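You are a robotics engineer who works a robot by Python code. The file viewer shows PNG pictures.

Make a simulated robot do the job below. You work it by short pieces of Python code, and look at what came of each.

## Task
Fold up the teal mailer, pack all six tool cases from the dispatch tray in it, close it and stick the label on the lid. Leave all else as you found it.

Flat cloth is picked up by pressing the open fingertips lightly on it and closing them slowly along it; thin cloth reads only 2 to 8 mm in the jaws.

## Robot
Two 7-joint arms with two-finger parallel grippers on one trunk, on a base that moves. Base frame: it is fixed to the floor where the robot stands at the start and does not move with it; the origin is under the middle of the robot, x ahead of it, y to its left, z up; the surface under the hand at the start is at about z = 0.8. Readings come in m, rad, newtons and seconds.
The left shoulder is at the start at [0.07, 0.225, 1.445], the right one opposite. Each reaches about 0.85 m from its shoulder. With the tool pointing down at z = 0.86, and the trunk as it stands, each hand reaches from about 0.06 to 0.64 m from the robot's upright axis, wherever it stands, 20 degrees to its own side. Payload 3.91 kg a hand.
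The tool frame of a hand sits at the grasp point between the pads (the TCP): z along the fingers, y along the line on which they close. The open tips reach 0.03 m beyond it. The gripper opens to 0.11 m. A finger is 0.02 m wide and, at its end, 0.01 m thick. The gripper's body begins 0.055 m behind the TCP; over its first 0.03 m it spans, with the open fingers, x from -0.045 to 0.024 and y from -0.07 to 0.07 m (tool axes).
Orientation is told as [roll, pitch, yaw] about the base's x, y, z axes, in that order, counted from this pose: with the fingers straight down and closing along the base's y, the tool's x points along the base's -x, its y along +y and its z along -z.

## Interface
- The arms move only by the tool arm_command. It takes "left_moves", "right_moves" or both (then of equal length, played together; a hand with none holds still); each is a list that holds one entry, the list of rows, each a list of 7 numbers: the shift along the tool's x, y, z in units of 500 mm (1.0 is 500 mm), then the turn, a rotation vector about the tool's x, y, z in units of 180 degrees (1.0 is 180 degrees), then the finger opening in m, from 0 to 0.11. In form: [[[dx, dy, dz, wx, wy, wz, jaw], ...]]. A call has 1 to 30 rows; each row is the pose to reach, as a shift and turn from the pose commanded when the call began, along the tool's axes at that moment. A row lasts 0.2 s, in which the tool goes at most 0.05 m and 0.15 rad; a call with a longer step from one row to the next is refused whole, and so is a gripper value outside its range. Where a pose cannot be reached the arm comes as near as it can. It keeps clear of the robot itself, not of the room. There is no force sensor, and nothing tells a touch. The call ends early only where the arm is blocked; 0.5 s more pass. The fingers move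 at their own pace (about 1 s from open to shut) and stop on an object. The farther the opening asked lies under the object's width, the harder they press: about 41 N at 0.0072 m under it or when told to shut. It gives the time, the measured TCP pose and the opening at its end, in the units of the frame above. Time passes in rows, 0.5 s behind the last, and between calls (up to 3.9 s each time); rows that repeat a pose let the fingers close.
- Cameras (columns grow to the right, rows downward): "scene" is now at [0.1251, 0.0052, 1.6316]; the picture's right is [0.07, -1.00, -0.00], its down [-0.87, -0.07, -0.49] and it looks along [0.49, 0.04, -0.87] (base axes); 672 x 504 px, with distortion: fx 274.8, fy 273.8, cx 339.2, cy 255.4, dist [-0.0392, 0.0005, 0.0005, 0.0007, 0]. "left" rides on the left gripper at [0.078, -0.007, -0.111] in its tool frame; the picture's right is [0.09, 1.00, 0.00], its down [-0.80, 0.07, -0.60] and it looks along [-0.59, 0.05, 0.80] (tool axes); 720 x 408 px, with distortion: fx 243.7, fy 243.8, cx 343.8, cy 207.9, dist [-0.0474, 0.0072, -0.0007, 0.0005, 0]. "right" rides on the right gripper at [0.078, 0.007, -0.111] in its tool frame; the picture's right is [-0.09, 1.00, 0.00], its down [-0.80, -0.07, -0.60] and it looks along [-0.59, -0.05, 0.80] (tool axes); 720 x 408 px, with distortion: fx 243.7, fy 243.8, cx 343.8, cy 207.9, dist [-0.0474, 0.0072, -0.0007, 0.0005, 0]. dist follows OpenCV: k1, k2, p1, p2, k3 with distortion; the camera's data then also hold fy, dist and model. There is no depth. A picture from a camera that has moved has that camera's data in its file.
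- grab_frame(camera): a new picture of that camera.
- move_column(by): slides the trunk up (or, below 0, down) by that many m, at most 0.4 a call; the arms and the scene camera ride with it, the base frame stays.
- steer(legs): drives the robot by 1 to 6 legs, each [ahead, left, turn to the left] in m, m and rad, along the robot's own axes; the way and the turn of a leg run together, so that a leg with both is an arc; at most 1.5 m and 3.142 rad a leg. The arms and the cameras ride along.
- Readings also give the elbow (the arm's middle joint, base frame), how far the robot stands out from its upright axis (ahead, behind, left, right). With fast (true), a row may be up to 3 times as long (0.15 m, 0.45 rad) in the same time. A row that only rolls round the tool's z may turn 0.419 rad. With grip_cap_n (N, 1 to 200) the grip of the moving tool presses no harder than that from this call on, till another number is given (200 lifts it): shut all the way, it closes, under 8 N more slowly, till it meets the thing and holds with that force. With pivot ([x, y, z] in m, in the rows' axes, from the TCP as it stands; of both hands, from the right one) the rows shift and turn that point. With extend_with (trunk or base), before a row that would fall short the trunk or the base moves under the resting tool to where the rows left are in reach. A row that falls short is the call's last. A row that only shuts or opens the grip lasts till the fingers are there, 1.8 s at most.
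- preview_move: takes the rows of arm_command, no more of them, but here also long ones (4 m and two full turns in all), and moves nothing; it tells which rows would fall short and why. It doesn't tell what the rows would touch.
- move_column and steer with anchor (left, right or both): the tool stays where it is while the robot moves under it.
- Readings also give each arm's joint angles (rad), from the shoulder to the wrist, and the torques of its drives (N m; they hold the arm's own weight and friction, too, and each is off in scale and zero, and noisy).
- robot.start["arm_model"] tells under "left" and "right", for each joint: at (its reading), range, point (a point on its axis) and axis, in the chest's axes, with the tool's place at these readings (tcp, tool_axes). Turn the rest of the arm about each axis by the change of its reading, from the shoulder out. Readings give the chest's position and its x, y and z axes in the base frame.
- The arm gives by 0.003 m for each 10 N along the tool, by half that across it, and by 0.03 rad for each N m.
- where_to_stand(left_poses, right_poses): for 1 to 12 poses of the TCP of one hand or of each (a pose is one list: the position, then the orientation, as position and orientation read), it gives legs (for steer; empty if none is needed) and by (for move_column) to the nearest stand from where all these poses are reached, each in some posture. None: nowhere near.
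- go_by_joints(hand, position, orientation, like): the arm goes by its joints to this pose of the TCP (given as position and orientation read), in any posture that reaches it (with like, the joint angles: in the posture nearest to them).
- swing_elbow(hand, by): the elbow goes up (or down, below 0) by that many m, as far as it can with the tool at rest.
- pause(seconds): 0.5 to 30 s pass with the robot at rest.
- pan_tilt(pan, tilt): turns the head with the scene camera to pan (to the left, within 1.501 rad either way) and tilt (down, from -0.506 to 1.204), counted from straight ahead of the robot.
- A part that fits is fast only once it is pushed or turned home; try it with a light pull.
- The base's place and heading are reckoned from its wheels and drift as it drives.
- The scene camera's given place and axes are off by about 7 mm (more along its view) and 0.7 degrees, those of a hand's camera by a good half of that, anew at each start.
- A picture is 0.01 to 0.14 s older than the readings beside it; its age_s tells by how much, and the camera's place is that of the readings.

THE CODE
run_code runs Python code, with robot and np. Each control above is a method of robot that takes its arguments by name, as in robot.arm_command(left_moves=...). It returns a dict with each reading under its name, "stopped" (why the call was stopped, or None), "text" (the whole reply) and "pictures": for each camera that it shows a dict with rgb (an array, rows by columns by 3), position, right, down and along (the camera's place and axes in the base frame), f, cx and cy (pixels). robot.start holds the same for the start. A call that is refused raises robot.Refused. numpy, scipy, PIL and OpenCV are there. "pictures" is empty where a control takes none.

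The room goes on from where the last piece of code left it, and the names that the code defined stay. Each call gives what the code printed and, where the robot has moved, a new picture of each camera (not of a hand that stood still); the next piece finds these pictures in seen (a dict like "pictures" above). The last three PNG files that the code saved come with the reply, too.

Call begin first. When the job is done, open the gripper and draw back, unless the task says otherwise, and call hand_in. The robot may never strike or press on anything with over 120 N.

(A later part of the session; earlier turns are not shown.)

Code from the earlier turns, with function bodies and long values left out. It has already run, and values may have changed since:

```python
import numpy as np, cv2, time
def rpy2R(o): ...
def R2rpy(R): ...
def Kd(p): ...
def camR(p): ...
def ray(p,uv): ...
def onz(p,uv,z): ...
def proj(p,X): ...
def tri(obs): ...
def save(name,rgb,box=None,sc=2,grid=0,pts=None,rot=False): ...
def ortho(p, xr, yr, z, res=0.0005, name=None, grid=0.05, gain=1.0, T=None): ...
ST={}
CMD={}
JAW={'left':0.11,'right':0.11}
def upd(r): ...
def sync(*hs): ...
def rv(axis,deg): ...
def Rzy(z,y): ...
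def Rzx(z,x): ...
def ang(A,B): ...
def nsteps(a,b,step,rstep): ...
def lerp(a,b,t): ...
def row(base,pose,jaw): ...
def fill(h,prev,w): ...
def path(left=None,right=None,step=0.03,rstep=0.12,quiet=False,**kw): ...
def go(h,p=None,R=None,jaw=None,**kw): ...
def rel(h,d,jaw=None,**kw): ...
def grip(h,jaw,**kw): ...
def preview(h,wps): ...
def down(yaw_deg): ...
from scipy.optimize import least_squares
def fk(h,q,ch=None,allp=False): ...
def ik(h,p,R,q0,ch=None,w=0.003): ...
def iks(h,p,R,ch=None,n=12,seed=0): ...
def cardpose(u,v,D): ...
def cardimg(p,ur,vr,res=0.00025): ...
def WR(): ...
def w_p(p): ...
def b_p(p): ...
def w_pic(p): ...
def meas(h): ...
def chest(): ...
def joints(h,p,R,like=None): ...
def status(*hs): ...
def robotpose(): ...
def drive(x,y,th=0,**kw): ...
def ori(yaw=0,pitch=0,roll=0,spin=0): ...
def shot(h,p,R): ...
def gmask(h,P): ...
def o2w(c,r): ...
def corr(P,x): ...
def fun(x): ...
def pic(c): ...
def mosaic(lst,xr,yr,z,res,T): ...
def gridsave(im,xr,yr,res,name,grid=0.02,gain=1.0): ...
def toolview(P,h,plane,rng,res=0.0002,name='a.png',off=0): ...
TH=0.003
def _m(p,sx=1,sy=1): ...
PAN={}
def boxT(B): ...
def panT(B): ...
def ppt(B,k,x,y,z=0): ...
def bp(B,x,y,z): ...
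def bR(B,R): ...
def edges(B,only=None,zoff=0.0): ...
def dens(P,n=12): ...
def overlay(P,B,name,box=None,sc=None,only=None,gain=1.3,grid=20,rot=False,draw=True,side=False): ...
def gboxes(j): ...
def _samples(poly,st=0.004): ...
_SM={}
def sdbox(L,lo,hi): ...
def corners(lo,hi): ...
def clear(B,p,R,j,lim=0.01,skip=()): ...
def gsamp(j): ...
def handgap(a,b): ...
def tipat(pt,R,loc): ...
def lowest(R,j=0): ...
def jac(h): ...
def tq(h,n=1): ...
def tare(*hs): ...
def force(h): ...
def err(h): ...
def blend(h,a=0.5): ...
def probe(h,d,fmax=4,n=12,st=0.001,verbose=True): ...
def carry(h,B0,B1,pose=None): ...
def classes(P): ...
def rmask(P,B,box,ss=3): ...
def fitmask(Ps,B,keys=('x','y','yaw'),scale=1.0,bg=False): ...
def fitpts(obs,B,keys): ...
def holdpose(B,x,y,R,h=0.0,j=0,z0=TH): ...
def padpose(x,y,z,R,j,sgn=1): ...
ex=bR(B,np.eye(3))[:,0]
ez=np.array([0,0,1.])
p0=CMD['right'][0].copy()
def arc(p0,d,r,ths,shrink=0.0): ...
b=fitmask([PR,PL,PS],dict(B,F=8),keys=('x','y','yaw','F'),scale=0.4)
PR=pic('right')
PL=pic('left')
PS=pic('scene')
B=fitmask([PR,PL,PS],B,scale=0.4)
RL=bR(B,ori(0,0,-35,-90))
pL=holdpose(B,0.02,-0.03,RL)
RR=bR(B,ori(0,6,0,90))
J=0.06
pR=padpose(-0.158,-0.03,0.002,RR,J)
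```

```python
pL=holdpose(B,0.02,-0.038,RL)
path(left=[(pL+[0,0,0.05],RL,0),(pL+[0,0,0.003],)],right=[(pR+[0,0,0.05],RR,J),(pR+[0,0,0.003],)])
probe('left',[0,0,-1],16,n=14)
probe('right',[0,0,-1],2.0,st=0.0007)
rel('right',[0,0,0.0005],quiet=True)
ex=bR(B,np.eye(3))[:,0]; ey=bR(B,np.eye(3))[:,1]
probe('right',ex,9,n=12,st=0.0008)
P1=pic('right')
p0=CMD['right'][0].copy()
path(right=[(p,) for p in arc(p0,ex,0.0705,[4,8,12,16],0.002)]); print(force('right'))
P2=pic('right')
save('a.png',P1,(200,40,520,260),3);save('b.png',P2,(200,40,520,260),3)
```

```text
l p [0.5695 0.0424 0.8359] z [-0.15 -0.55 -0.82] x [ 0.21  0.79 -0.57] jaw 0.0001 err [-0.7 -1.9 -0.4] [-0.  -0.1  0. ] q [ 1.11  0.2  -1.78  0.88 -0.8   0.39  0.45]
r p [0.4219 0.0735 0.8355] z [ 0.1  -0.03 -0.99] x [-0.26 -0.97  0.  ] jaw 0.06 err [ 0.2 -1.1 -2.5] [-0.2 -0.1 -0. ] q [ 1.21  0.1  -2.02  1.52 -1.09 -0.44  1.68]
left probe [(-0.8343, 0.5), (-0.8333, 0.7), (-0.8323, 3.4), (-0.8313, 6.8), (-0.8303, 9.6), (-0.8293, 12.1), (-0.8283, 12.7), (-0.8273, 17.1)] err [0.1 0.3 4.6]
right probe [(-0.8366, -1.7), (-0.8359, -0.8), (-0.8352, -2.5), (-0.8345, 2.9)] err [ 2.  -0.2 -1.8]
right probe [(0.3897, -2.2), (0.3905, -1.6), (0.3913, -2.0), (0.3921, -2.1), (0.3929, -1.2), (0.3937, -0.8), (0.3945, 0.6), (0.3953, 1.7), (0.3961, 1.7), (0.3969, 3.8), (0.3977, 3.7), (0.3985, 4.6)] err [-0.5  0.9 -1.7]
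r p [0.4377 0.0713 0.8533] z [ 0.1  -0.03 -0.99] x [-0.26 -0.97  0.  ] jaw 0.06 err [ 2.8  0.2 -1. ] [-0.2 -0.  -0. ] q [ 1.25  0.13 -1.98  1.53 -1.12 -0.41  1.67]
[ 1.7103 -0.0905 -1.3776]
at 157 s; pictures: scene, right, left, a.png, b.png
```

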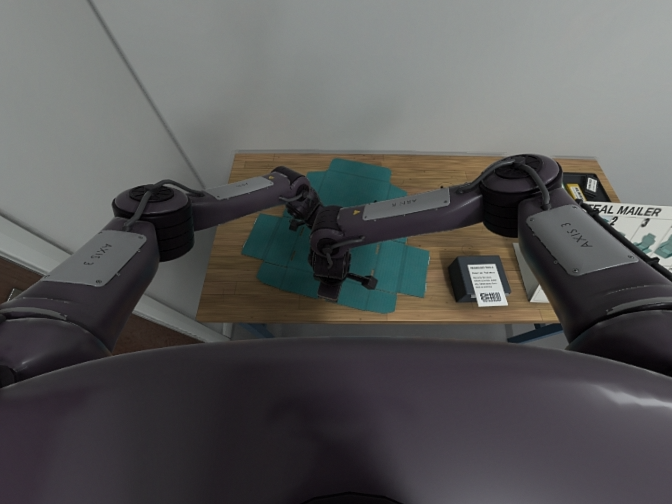

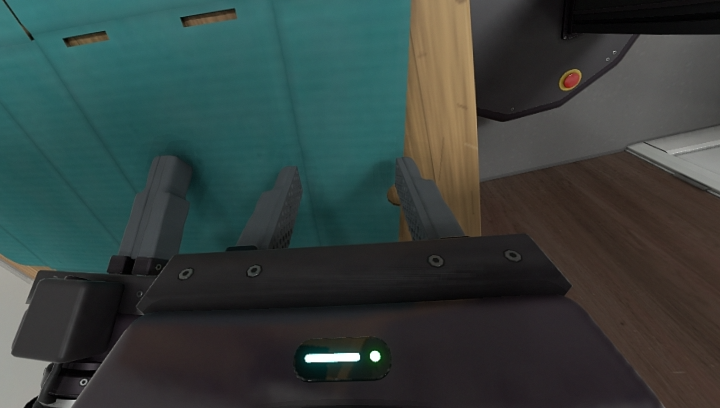

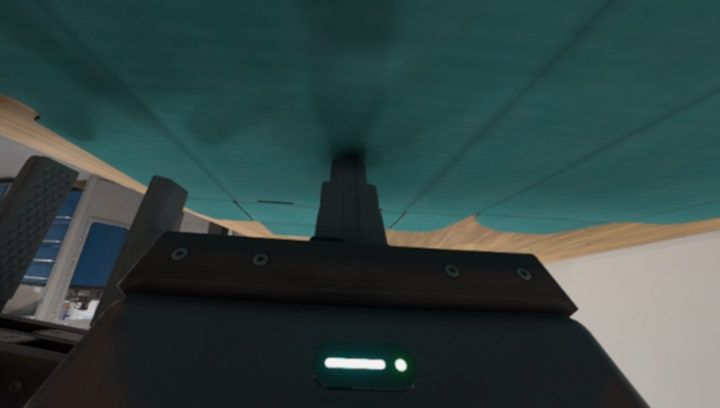

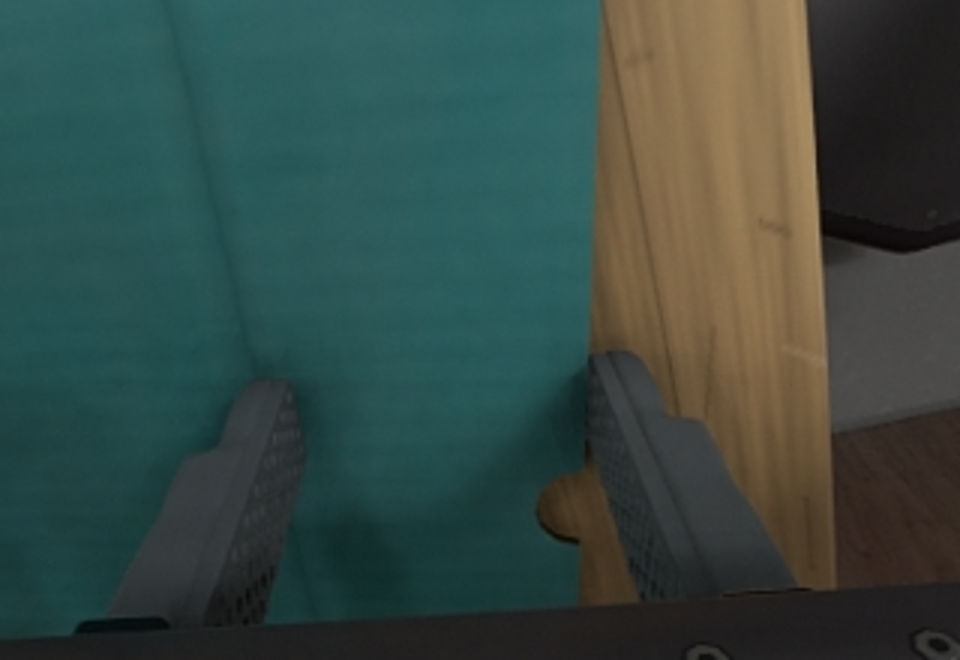

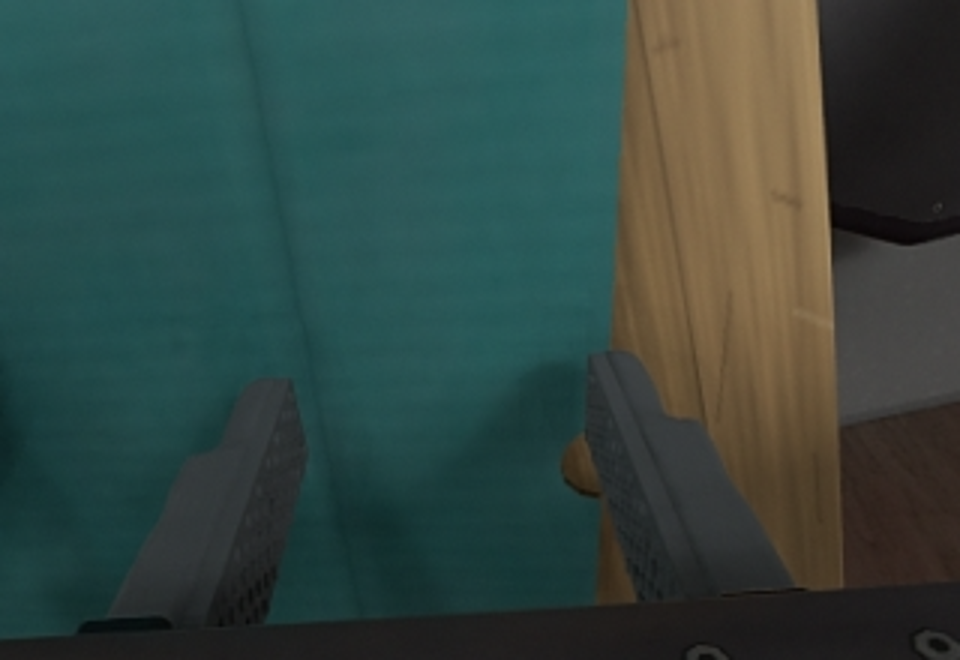

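```python
path(left=[(CMD['left'][0]+[0,0,0.06],)],right=[(CMD['right'][0]+[0,0,0.06],)],quiet=True)
path(left=[([0.62,0.26,0.93],ori(-40,15),0)],right=[([0.52,-0.12,0.93],ori(10,10),0)])
blend('left');blend('right')
PR=pic('right');PL=pic('left');PS=pic('scene')
B=fitmask([PR,PL,PS],B,scale=0.4)
RL=bR(B,ori(0,12));RR=bR(B,ori(0,12))
pL=holdpose(B,0.094,0.238,RL,z0=0);pR=holdpose(B,0.094,-0.238,RR,z0=0)
print(clear(B,pL,RL,0),clear(B,pR,RR,0))
print(preview('left',[(pL+[0,0,0.05],RL),(pL,)]),preview('right',[(pR+[0,0,0.05],RR),(pR,)]))
print(ik('left',pL,RL,ST['left_joint angles']))
```

```text
l p [0.6172 0.2637 0.9304] z [ 0.2  -0.17 -0.97] x [-0.74  0.62 -0.26] jaw 0.0001 err [-2.8  3.7  0.4] [-0.  -0.  -0.1] q [ 1.21  0.77 -1.56  1.44 -1.03 -0.2   1.45]
r p [ 0.521  -0.12    0.9286] z [ 0.17  0.03 -0.98] x [-0.97 -0.17 -0.18] jaw 0.0 err [ 1.  -0.  -1.4] [-0.1 -0.2  0.1] q [ 1.34  0.82 -1.79  1.81 -1.09 -0.37  2.32]
fit {'x': 0.56, 'y': 0.068, 'yaw': -15.01} 5533
{'IL': ('tip-', 5.0), 'table': ('tip+', 0.0)} {'IR': ('tip+', 5.0), 'table': ('tip+', 0.0)}
every row is in reach every row is in reach
(array([ 1.1249,  0.2238, -1.6083,  0.4446, -0.9075, -0.0525,  1.5092]), np.float64(0.00032766575430620424))
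at 161 s; pictures: scene, right, left
```

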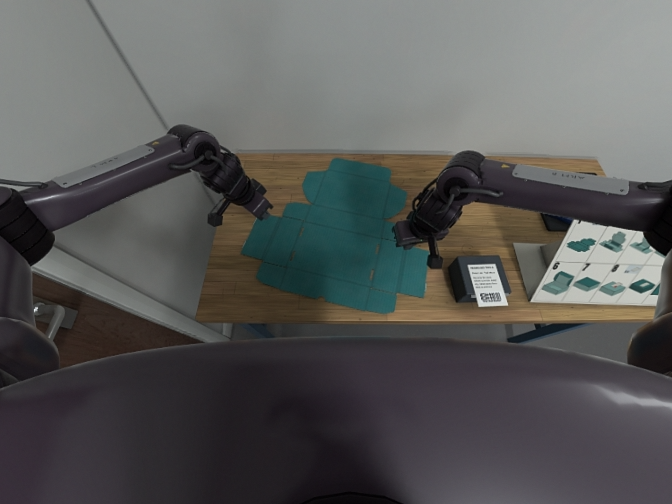

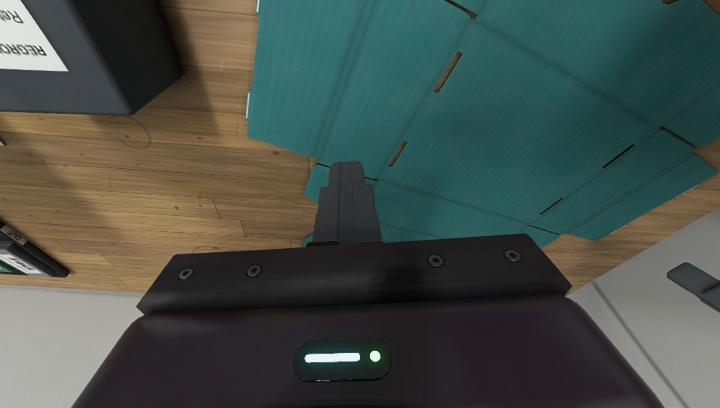

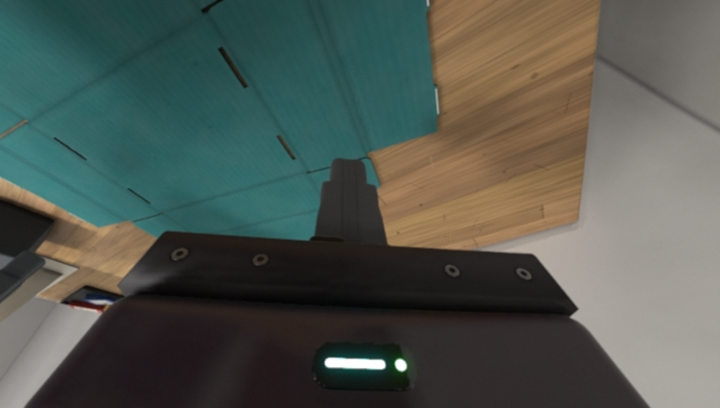

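```python
RL=bR(B,ori(0,18));pL=holdpose(B,0.094,0.238,RL,z0=0)
path(left=[(pL+[0,0,0.05],RL),(pL+[0,0,0.006],)],right=[(pR+[0,0,0.05],RR),(pR+[0,0,0.006],)])
blend('left');blend('right')
path(left=[(pL+[0,0,0.003],)],right=[(pR+[0,0,0.003],)])
probe('left',[0,0,-1],2.5,st=0.0008);probe('right',[0,0,-1],2.5,st=0.0008)
Bs=[dict(B,x=B['x']+(0.468-B['x'])*t,y=B['y']+(0.07-B['y'])*t,yaw=B['yaw']*(1-t)) for t in np.linspace(0.1,1,10)]
path(left=[carry('left',B,b) for b in Bs],right=[carry('right',B,b) for b in Bs],step=0.008)
path(left=[(CMD['left'][0]+[0.004,0,0.0],),(CMD['left'][0]+[0.004,0,0.08],),([0.45,0.25,0.93],ori(-30,5))],right=[(CMD['right'][0]+[0.004,0,0.0],),(CMD['right'][0]+[0.004,0,0.08],),([0.45,-0.10,0.93],ori(30,5))])
PR=pic('right');PL=pic('left');PS=pic('scene')
B=fitmask([PS],Bs[-1]);B=fitmask([PR,PL],B,scale=0.4)
overlay(PR,B,'a.png');overlay(PS,B,'b.png')
```

```text
l p [0.7055 0.274  0.8372] z [ 0.3  -0.08 -0.95] x [-0.92  0.24 -0.31] jaw 0.0001 err [ 2.  -1.9 -0.4] [-0.1  0.   0.2] q [ 1.07  0.42 -1.52  0.78 -0.8  -0.2   1.55]
r p [ 0.589  -0.1831  0.838 ] z [ 0.2  -0.05 -0.98] x [-0.95  0.25 -0.21] jaw 0.0 err [5.8 1.5 0.6] [ 0.2 -0.1  0.2] q [ 1.17  0.7  -1.8   1.35 -0.88 -0.35  2.42]
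l p [0.7057 0.2757 0.8355] z [ 0.3  -0.08 -0.95] x [-0.92  0.24 -0.31] jaw 0.0001 err [ 2.2 -0.3  0.9] [-0.   0.   0.1] q [ 1.07  0.42 -1.52  0.77 -0.8  -0.2   1.54]
r p [ 0.5849 -0.1844  0.8342] z [ 0.2  -0.05 -0.98] x [-0.95  0.25 -0.21] jaw 0.0 err [ 1.8  0.2 -0.2] [ 0.1 -0.   0.1] q [ 1.16  0.71 -1.8   1.35 -0.87 -0.36  2.42]
left probe [(-0.833, -0.6), (-0.8322, -1.1), (-0.8314, -1.2), (-0.8306, 3.7)] err [0.3 0.1 0.7]
right probe [(-0.8328, -0.8), (-0.832, 0.5), (-0.8312, 2.0), (-0.8304, 6.0)] err [-1.5 -1.2  1.9]
l p [0.5523 0.3078 0.8316] z [ 0.31 -0.   -0.95] x [-0.95 -0.   -0.31] jaw 0.0001 err [-0.4 -0.2  1. ] [-0.1  0.   0. ] q [ 0.89  0.88 -1.52  1.56 -0.74 -0.55  1.98]
r p [ 0.553  -0.1705  0.8306] z [ 0.21 -0.   -0.98] x [-0.98 -0.   -0.21] jaw 0.0 err [-2.8 -2.5  0.2] [-0.2 -0.1 -0.1] q [ 1.18  0.76 -1.88  1.49 -0.8  -0.37  2.22]
l p [0.4468 0.2486 0.9312] z [ 0.08 -0.04 -1.  ] x [-0.86  0.5  -0.09] jaw 0.0001 err [-3.2 -1.4  1.2] [ 0.2 -0.3  0.2] q [ 1.04  0.92 -1.48  1.98 -1.29 -0.47  2.01]
r p [ 0.4488 -0.0999  0.9289] z [ 0.07  0.05 -1.  ] x [-0.87 -0.49 -0.08] jaw 0.0 err [-1.2  0.1 -1.1] [ 0.2  0.3 -0.2] q [ 1.35  0.83 -1.85  1.98 -1.14 -0.36  2.14]
fit {'x': 0.4715, 'y': 0.0646, 'yaw': -0.151} 1520
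fit {'x': 0.4723, 'y': 0.0651, 'yaw': -0.3189} 5020
at 177 s; pictures: scene, right, left, a.png, b.png
```

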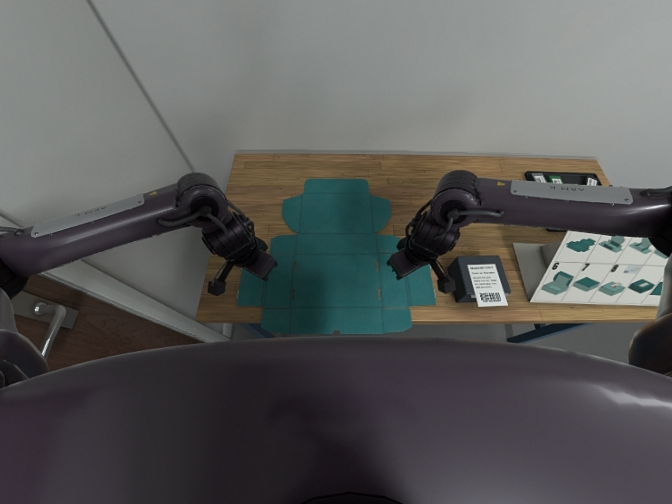

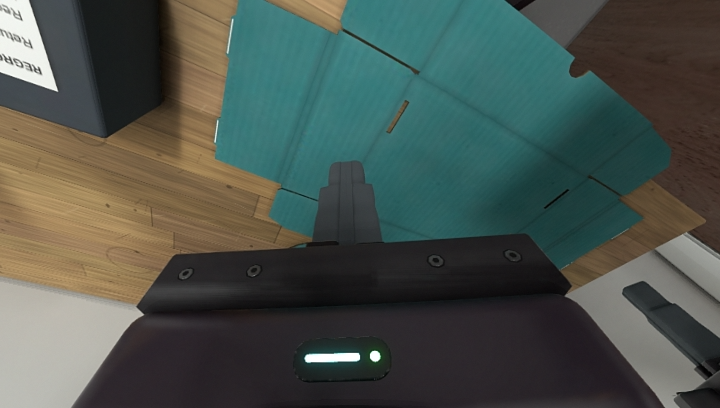

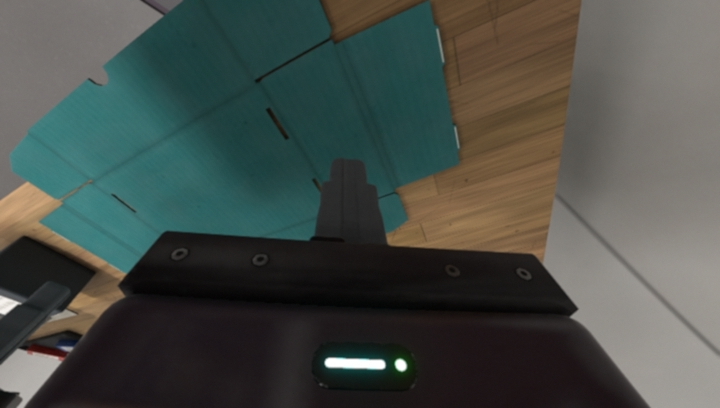

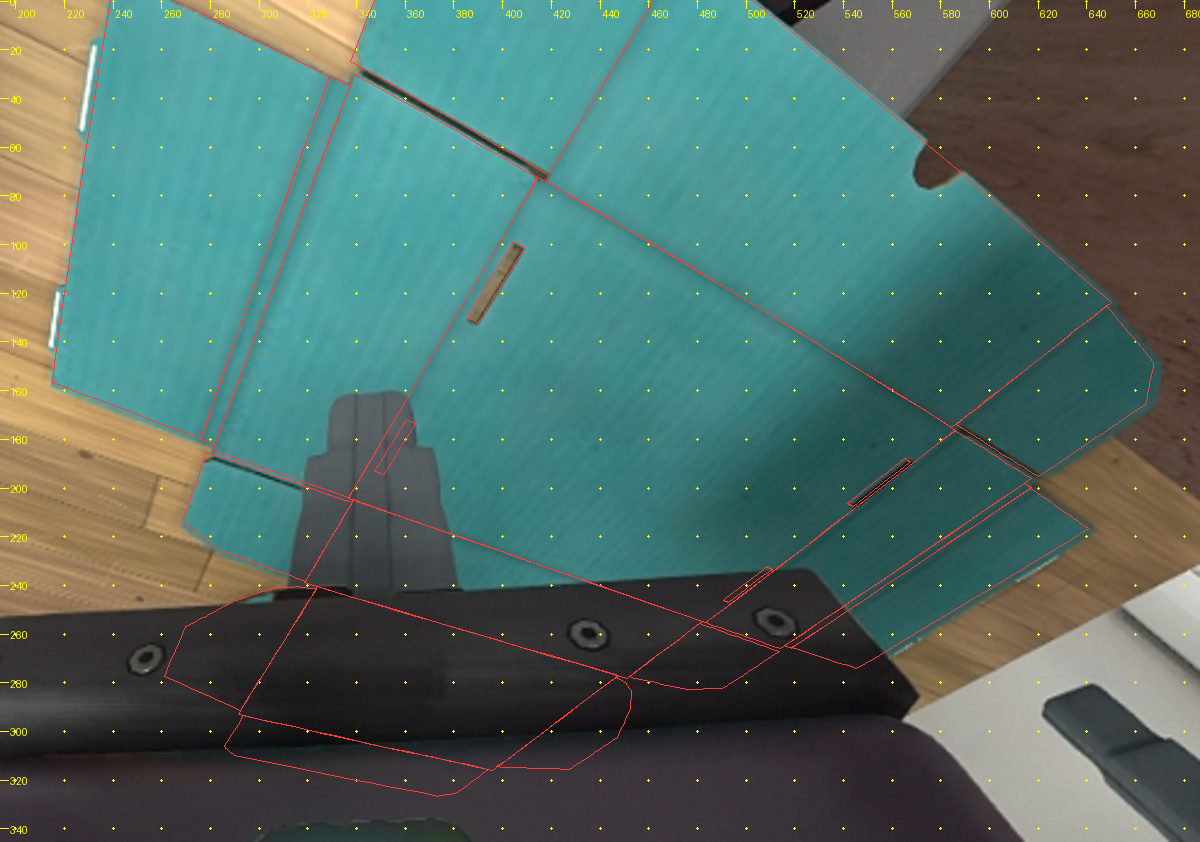

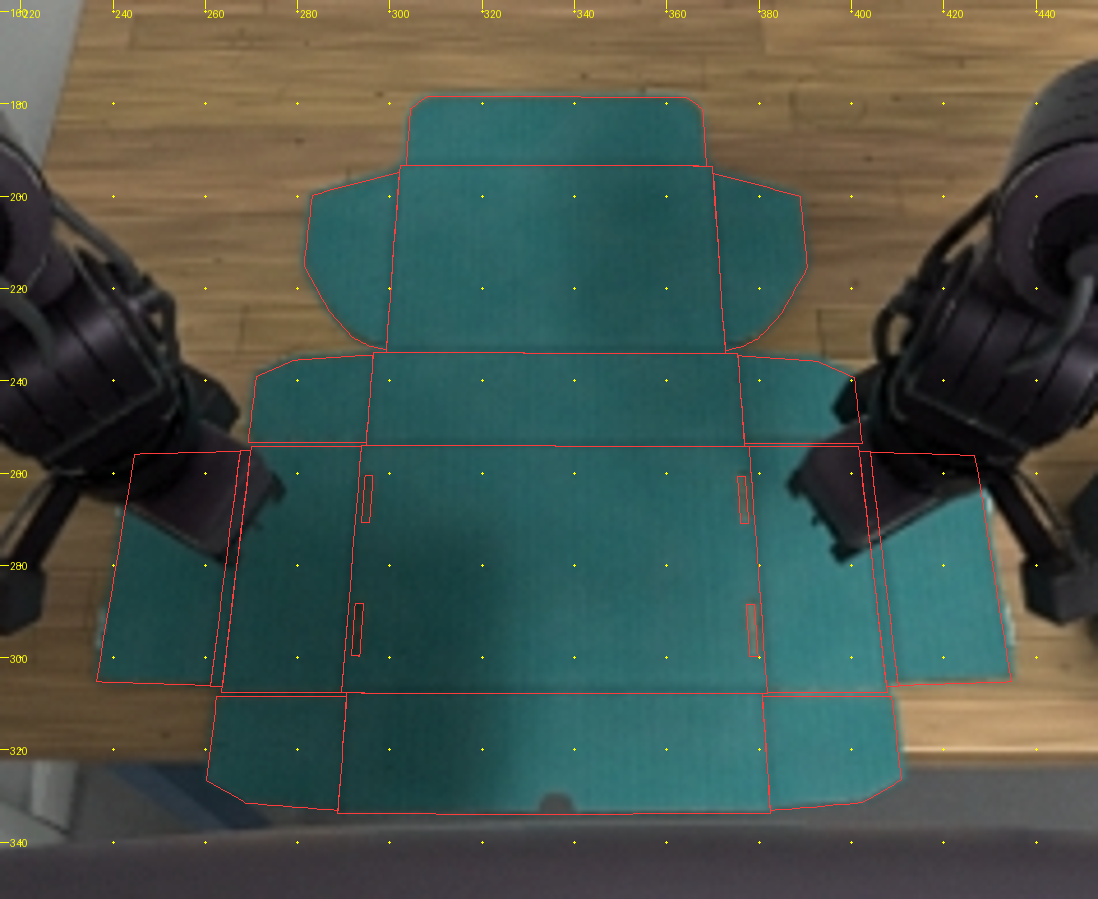

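```python
lib7=r'''
def pclear(B,k,p,R,j,parts=None):
    Rk,tk=panT(B)[k]; L=((_SM[k]@Rk.T+tk)-p)@R; G=gboxes(j)
    d1=min(sdbox(L,*G[n]).min() for n in (parts or G))-TH/2
    C=np.concatenate([corners(*G[n]) for n in (parts or ('tip+','tip-'))])@R.T+p; C=(C-tk)@Rk
    poly=(PAN[k][3]*1e4).astype(np.float32)
    ins=[abs(c[2])-TH/2 for c in C if cv2.pointPolygonTest(poly,(float(c[0]*1e4),float(c[1]*1e4)),False)>=0]
    return min([d1]+ins)
def touch(B,k,x,y,R,j=0,side=-1,gap=0.0,loc=(0,0,0.03),parts=None):
    """TCP with tool point loc over flat point (x,y) of panel k, slid along the normal to contact; side -1: outer/under face"""
    Rk,tk=panT(B)[k]; c=Rk@np.array([x,y,0])+tk; n=Rk[:,2]*side; p0=tipat(c,R,loc)
    s=0.12
    for i in range(60):
        d=pclear(B,k,p0+n*s,R,j,parts)-gap
        if d<0.0001: break
        s-=d
    return p0+n*s
def check(Bs,poses,other=None,lim=0.004):
    for b,w in zip(Bs,poses):
        print(np.round(w[0],3),clear(b,w[0],w[1],w[2],lim),'' if other is None else handgap(w,other))
def cur(h): return (CMD[h][0],CMD[h][1],JAW[h])
'''
open('lib7.py','w').write(lib7); exec(lib7)
RL=bR(B,ori(0,0,-35,-90)); JL=0.06; pL=holdpose(B,0.038,0.05,RL,j=JL)
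RR=bR(B,ori(15,45,0,75))
RR=bR(B,ori(0,45,0,90))
ths=[0,10,20,30,40,50,60,70,80,90,100,110,120,130,140]
FB=[dict(B,F=t) for t in ths]
FW=[(touch(b,'F',-0.0823-0.056,-0.04,RR,loc=(0,-0.01,0.03)),RR,0) for b in FB]
check(FB,FW,(pL,RL,JL)); print(clear(FB[-1],pL,RL,JL))
print(preview('right',[(FW[0][0]+[-0.04,0,0.1],RR,0),(FW[0][0]+[-0.04,0,-0.005],)]+FW))
```

```text
[0.305 0.026 0.799] {'F': ('tip-', 0.0), 'table': ('tip+', -29.3)} 156.9
[0.304 0.026 0.814] {'F': ('tip-', 0.0), 'table': ('tip+', -14.8)} 155.9
[0.306 0.026 0.827] {'F': ('tip-', 0.0), 'table': ('tip+', -1.4)} 153.6
[0.31  0.026 0.839] {'F': ('tip-', 0.0)} 150.2
[0.317 0.026 0.85 ] {'F': ('tip-', 0.0)} 145.7
[0.324 0.026 0.858] {'F': ('tip-', 0.2)} 140.7
[0.332 0.026 0.863] {'F': ('tip-', 0.6)} 135.6
[0.341 0.026 0.868] {'F': ('tip-', 0.6)} 129.9
[0.35  0.026 0.871] {'F': ('tip-', 0.6)} 123.6
[0.36  0.026 0.872] {'F': ('tip-', 0.6)} 117.0
[0.37  0.026 0.871] {'F': ('tip-', 0.6)} 110.2
[0.379 0.026 0.869] {'F': ('tip-', 0.5)} 103.4
[0.388 0.026 0.865] {'F': ('tip-', 0.3)} 96.7
[0.396 0.026 0.86 ] {'F': ('tip-', 0.1)} 90.4
[0.402 0.025 0.854] {'F': ('tip+', 0.2)} 85.8
{'base': ('tip+', 0.0), 'B': ('tip+', 3.1), 'table': ('tip+', 3.0)}
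right hand would fall short: row 1, 2, 3, 4, 5, 6, 7, 8, 9, 10, 11, 12, 13, 14, 15 (row 1: the arm would meet the robot's body; short by 0.085 m and 0.471 rad; another posture of the arm reaches the last pose; with extend_with the robot looks for a place from which the rows are in reach)
at 177 s; pictures: scene
```

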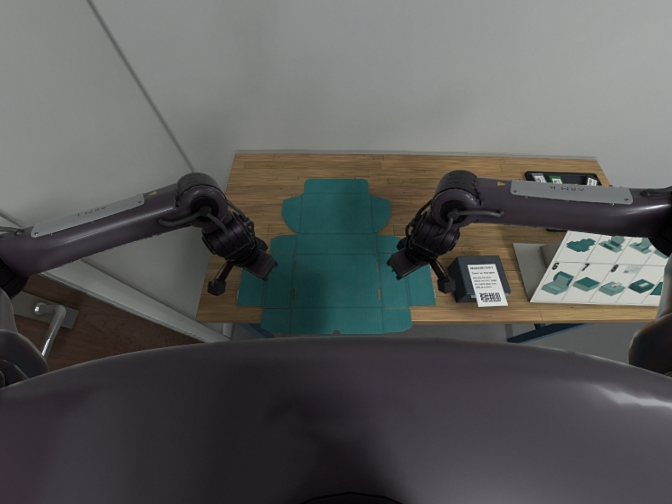

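```python
drive(-0.05,0.065,0)
path(left=[([0.45,0.24,0.93],ori(-30,5))],right=[([0.42,-0.08,0.93],ori(30,10))])
blend('left');blend('right')
PR=pic('right');PL=pic('left');PS=pic('scene')
B=fitmask([PR,PL],B,scale=0.6)
print('table edge',onz(PS,[[250,306],[480,306]],0.8))
def plan_front():
    global RL,pL,RR,FB,FW
    RL=bR(B,ori(0,0,-35,-90)); pL=holdpose(B,0.038,0.04,RL,j=JL)
    RR=bR(B,ori(0,42,12,90))
    FB=[dict(B,F=t) for t in ths]
    FW=[(touch(b,'F',-0.0823-0.056,-0.04,RR,loc=(0,-0.01,0.03)),RR,0) for b in FB]
plan_front()
print(preview('right',[(FW[0][0]+[-0.035,0,0.08],RR,0),(FW[0][0]+[-0.035,0,-0.005],)]+FW))
print(preview('left',[(pL+[0,0,0.05],RL),(pL,)]))
ortho(PS,(0.28,0.9),(-0.45,0.5),0.8,0.001,'a.png',gain=1.4)
```

```text
None [-0.0542  0.0634  0.    ] [0.455, 0.265, 0.52, 0.503]
l p [0.4503 0.2408 0.9305] z [ 0.07 -0.05 -1.  ] x [-0.86  0.5  -0.09] jaw 0.0001 err [0.3 0.8 0.5] [-0.3  0.1 -0.2] q [ 1.14  0.68 -1.45  1.51 -1.3  -0.34  1.79]
r p [ 0.4187 -0.0802  0.9315] z [ 0.15  0.08 -0.99] x [-0.85 -0.49 -0.17] jaw 0.0 err [-1.3 -0.2  1.5] [-0.3  0.2 -0.1] q [ 1.37  0.72 -1.82  1.75 -1.06 -0.3   2.01]
fit {'x': 0.4726, 'y': 0.0652, 'yaw': -0.2046} 4898
table edge [[ 0.2825  0.3067  0.8   ]
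 [ 0.2796 -0.3305  0.8   ]]
every row is in reach
every row is in reach
at 180 s; pictures: scene, right, left, a.png
```

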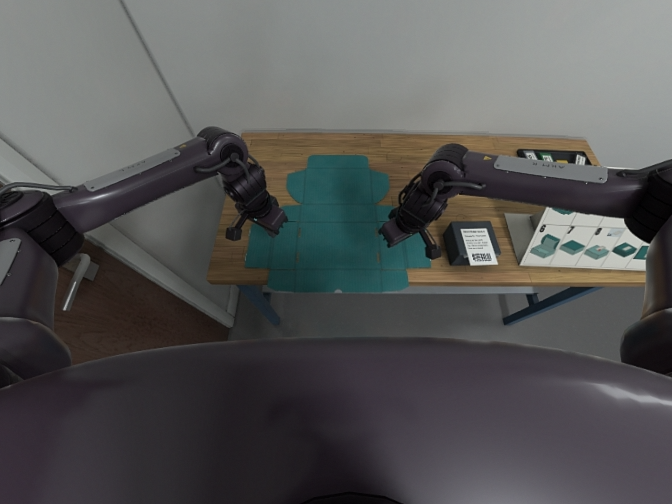

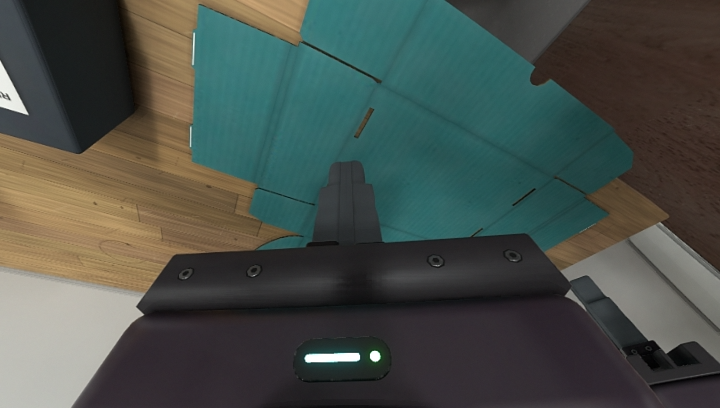

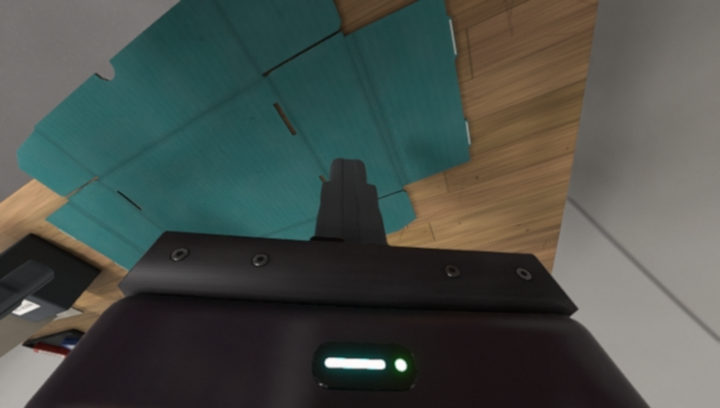

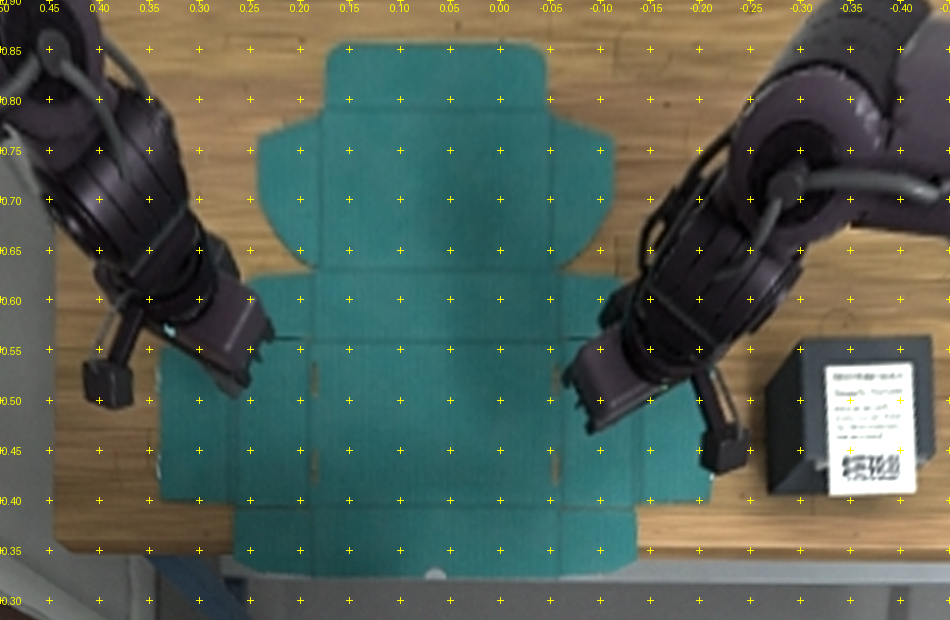

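```python
path(left=[(pL+[0,0,0.05],RL,JL),(pL+[0,0,0.006],)],right=[(FW[0][0]+[-0.035,0,0.08],RR,0),(FW[0][0]+[-0.035,0,-0.004],)])
blend('left');blend('right')
go('left',pL+[0,0,0.003],quiet=True);probe('left',[0,0,-1],12,n=14)
go('right',FW[0][0]+[0,0,-0.004]); tare('right')
for i in (1,3,6,9):
    path(right=FW[{1:0,3:2,6:4,9:7}[i]:i+1],step=0.01,quiet=True); print(ths[i],force('right').round(1),err('right').round(1))
    if i==3: overlay(pic('right'),FB[i],'a.png',box=(100,0,620,260))
overlay(pic('right'),FB[9],'b.png',box=(100,0,620,260))
```

```text
l p [0.5083 0.1213 0.8405] z [-0.   -0.57 -0.82] x [ 0.    0.82 -0.57] jaw 0.0601 err [-2.5 -1.   1.2] [0.2 0.  0. ] q [ 1.06  0.31 -1.63  0.8  -0.81  0.35  0.47]
r p [0.2752 0.0208 0.7175] z [ 0.66  0.21 -0.73] x [ 0.13 -0.98 -0.16] jaw 0.0 err [3.1 1.2 1. ] [ 0.2  0.1 -0.2] q [ 0.67  0.36 -2.31  1.38  0.68 -0.86  0.12]
left probe [(-0.8343, 2.4), (-0.8333, 4.9), (-0.8323, 8.4), (-0.8313, 6.8), (-0.8303, 13.2)] err [1.7 0.1 2.6]
r p [0.3071 0.0203 0.7165] z [ 0.66  0.21 -0.73] x [ 0.13 -0.98 -0.16] jaw 0.0 err [0.  0.8 0. ] [ 0.1 -0.1  0. ] q [ 0.65  0.39 -2.19  1.34  0.58 -0.79  0.1 ]
10 [ 0.8  0.9 -6.7] [-0.1 -0.  -1.8]
30 [-0.8 -0.9 -8.4] [-0.3  0.  -3. ]
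60 [ -1.   -0.1 -10.5] [-2.1 -2.7 -1.6]
90 [-2.9 -0.5 -5.2] [-1.2 -2.1 -0.2]
at 195 s; pictures: scene, right, left, a.png, b.png
```

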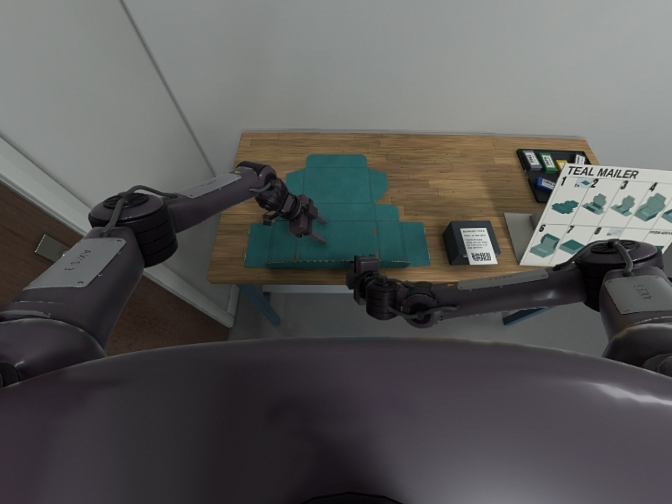

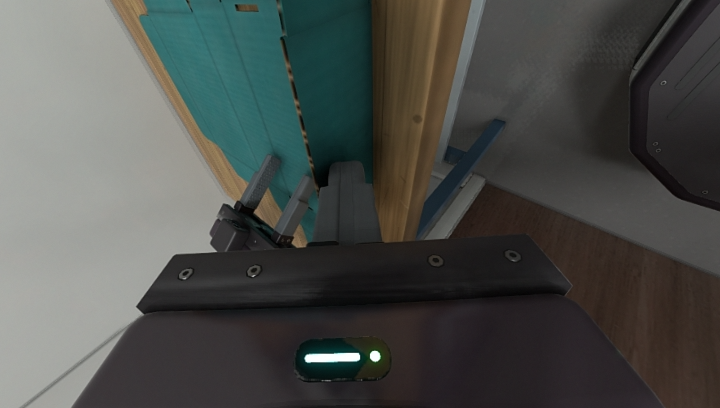

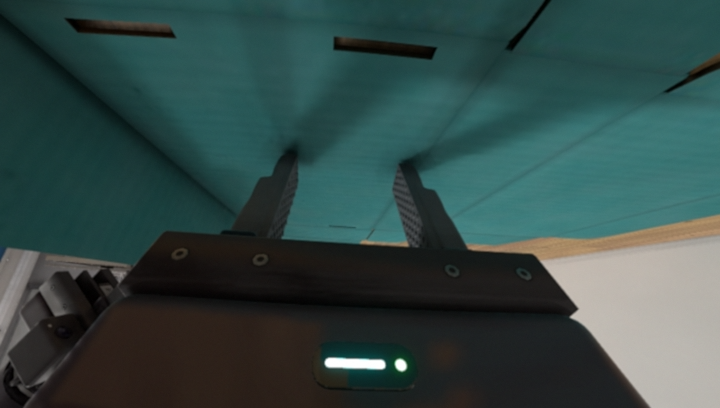

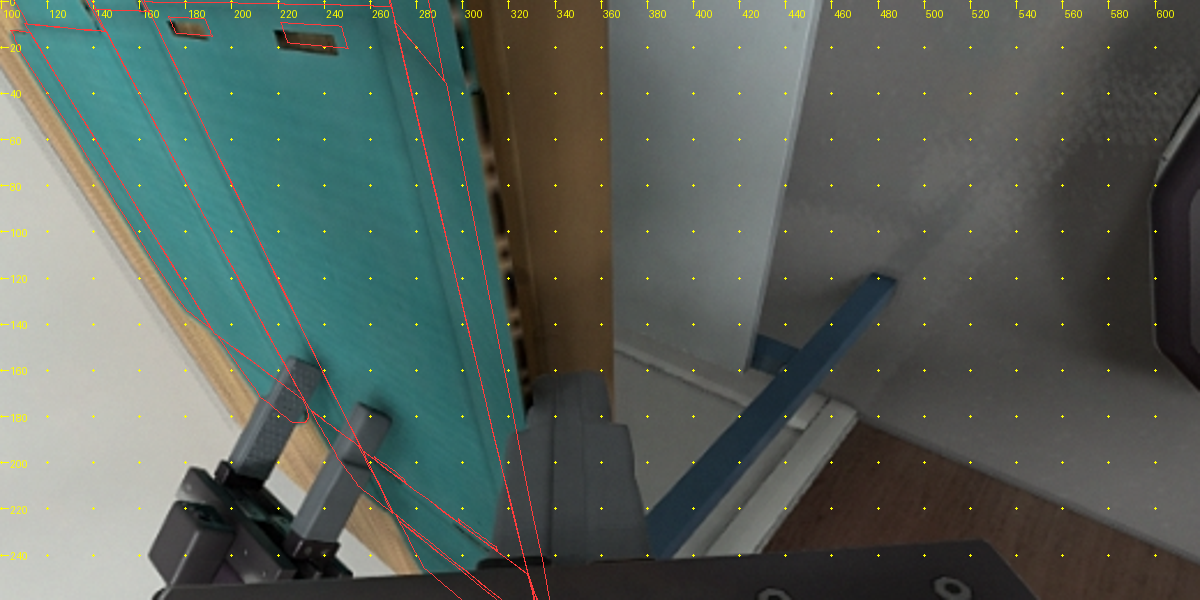

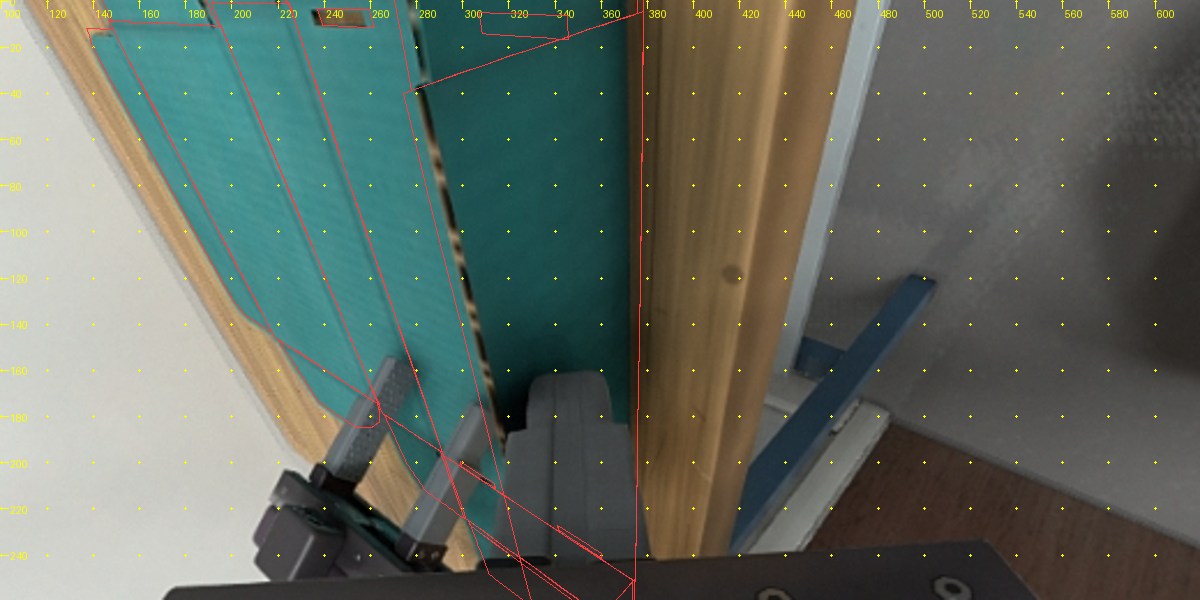

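```python
lib7=lib7.replace("""    s=0.12
    for i in range(60):
        d=pclear(B,k,p0+n*s,R,j,parts)-gap""","""    s=0.035
    if pclear(B,k,p0+n*s,R,j,parts)<gap+0.0005: raise Exception('touch: start in collision '+k)
    for i in range(60):
        d=pclear(B,k,p0+n*s,R,j,parts)-gap""")
open('lib7.py','w').write(lib7); exec(lib7)
print([np.round(w[0],3) for w in FW])
rel('right',[-0.06,0,0.02])
PR=pic('right');PL=pic('left');PS=pic('scene')
overlay(PR,dict(B,F=60),'a.png',box=(100,0,620,260));overlay(PS,dict(B,F=60),'b.png')
```

```text
[array([0.307, 0.02 , 0.72 ]), array([0.306, 0.02 , 0.813]), array([0.307, 0.02 , 0.827]), array([0.311, 0.02 , 0.839]), array([0.318, 0.02 , 0.85 ]), array([0.326, 0.019, 0.859]), array([0.333, 0.019, 0.864]), array([0.342, 0.019, 0.868]), array([0.351, 0.019, 0.871]), array([0.36 , 0.019, 0.873]), array([0.37 , 0.019, 0.872]), array([0.379, 0.019, 0.87 ]), array([0.388, 0.019, 0.867]), array([0.396, 0.019, 0.862]), array([0.403, 0.019, 0.856])]
r p [0.3005 0.0189 0.8907] z [ 0.65  0.21 -0.73] x [ 0.14 -0.98 -0.15] jaw 0.0 err [ 0.3 -0.5 -1.9] [-0.1  0.   0.1] q [ 0.94  0.65 -2.22  2.03  0.69 -1.1  -0.16]
at 197 s; pictures: scene, right, a.png, b.png
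```

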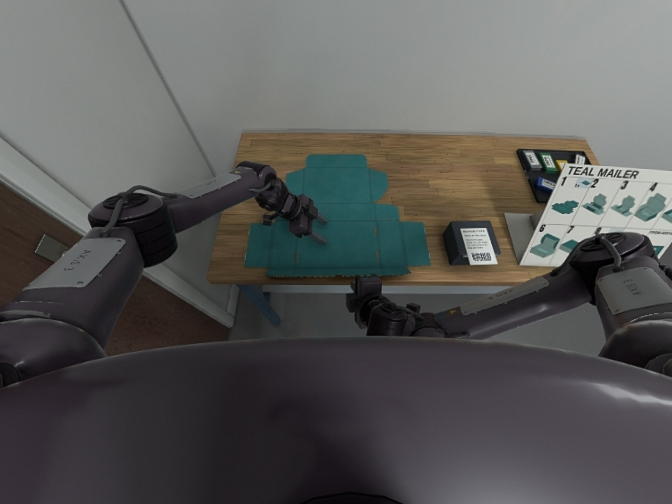

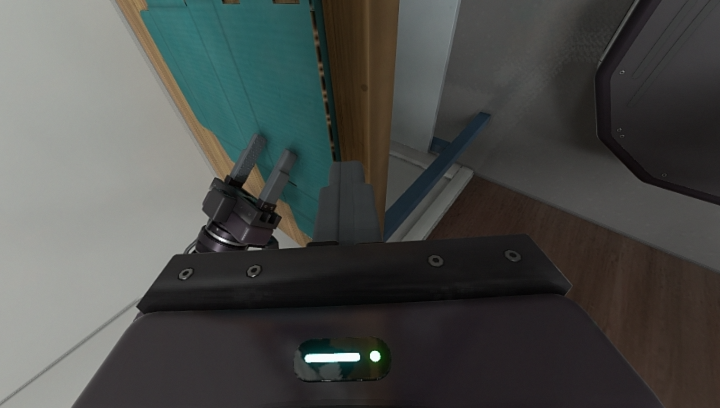

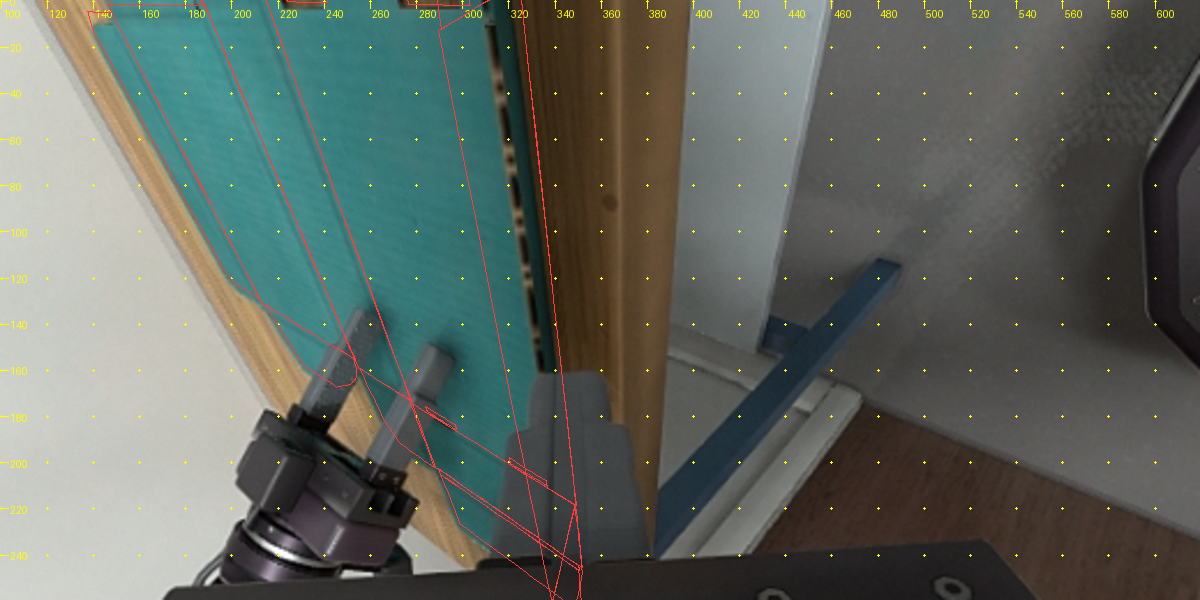

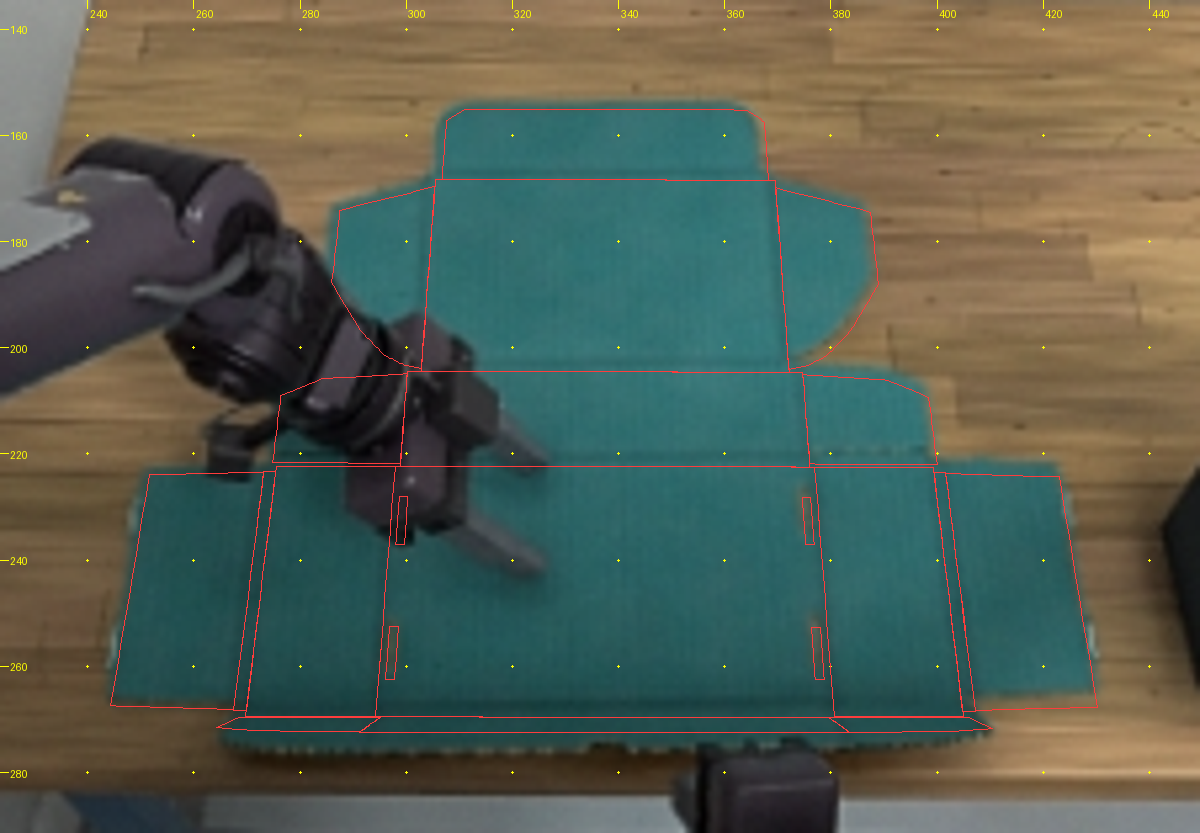

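```python
lib8=r'''
def fitobs(obs,B,keys,quiet=False):
    """obs: (P,panel,(x,y) or (x1,y1,x2,y2) in mm,(u,v))"""
    def f(x):
        b=dict(B,**dict(zip(keys,x))); T=panT(b); r=[]
        for P,k,g,uv in obs:
            R,t=T[k]; g=np.array(g,float)/1000
            if len(g)==2: r+=list(proj(P,R@np.r_[g,0]+t)-np.array(uv))
            else:
                a=R@np.r_[g[:2],0]+t-P['position']; c=R@np.r_[g[2:],0]+t-P['position']; n=np.cross(a,c); n/=np.linalg.norm(n)
                r.append(P['f']*float(ray(P,uv)[0]@n))
        return np.r_[r,[(x[i]-B.get(k,0))*(20 if k in('x','y','dz') else 0.005) for i,k in enumerate(keys)]]
    o=least_squares(f,[B.get(k,0) for k in keys],x_scale=[0.001 if k in('x','y','dz') else 1 for k in keys])
    b=dict(B,**{k:round(float(v),4) for k,v in zip(keys,o.x)})
    if not quiet: print('fit',{k:b[k] for k in keys},o.fun[:-len(keys)].round(1))
    return b
FTOP=(-152.8,-123,-152.8,123); FCR=(-82.3,-123,-82.3,123); BCR=(82.3,-123,82.3,123); BTOP=(152.8,-123,152.8,123)
'''
open('lib8.py','w').write(lib8); exec(lib8)
b=fitobs([(PR,'F',FTOP,(312,20)),(PR,'F',FTOP,(333,150))],dict(B,F=45),['F'])
tare('right')
path(right=[(FW[4][0]+[-0.015,0,0.0],)]+FW[4:],step=0.01); print(force('right'))
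P1=pic('right');P1L=pic('left')
path(right=FW[9:-1][::-1]+[(FW[9][0]+[-0.05,0,0.02],)],step=0.015)
PR=pic('right');PL=pic('left');PS=pic('scene')
overlay(P1,dict(B,F=140),'a.png',box=(100,0,620,260));overlay(PR,dict(B,F=90),'b.png',box=(100,0,620,260))
```

```text
fit {'F': 50.7453} [ 1.  -1.2]
r p [0.4011 0.0189 0.8596] z [ 0.66  0.21 -0.72] x [ 0.14 -0.98 -0.16] jaw 0.0 err [-2.1 -0.3  3.7] [ 0.2 -0.3  0.2] q [ 0.88  0.65 -1.89  1.76  0.17 -0.89  0.11]
[-6.1199 -0.2411  5.8555]
r p [0.3094 0.0187 0.8918] z [ 0.66  0.21 -0.73] x [ 0.14 -0.98 -0.15] jaw 0.0 err [-0.8 -0.7 -0.8] [-0.1 -0.   0.1] q [ 0.96  0.66 -2.19  2.03  0.6  -1.09 -0.1 ]
at 203 s; pictures: scene, right, a.png, b.png
```

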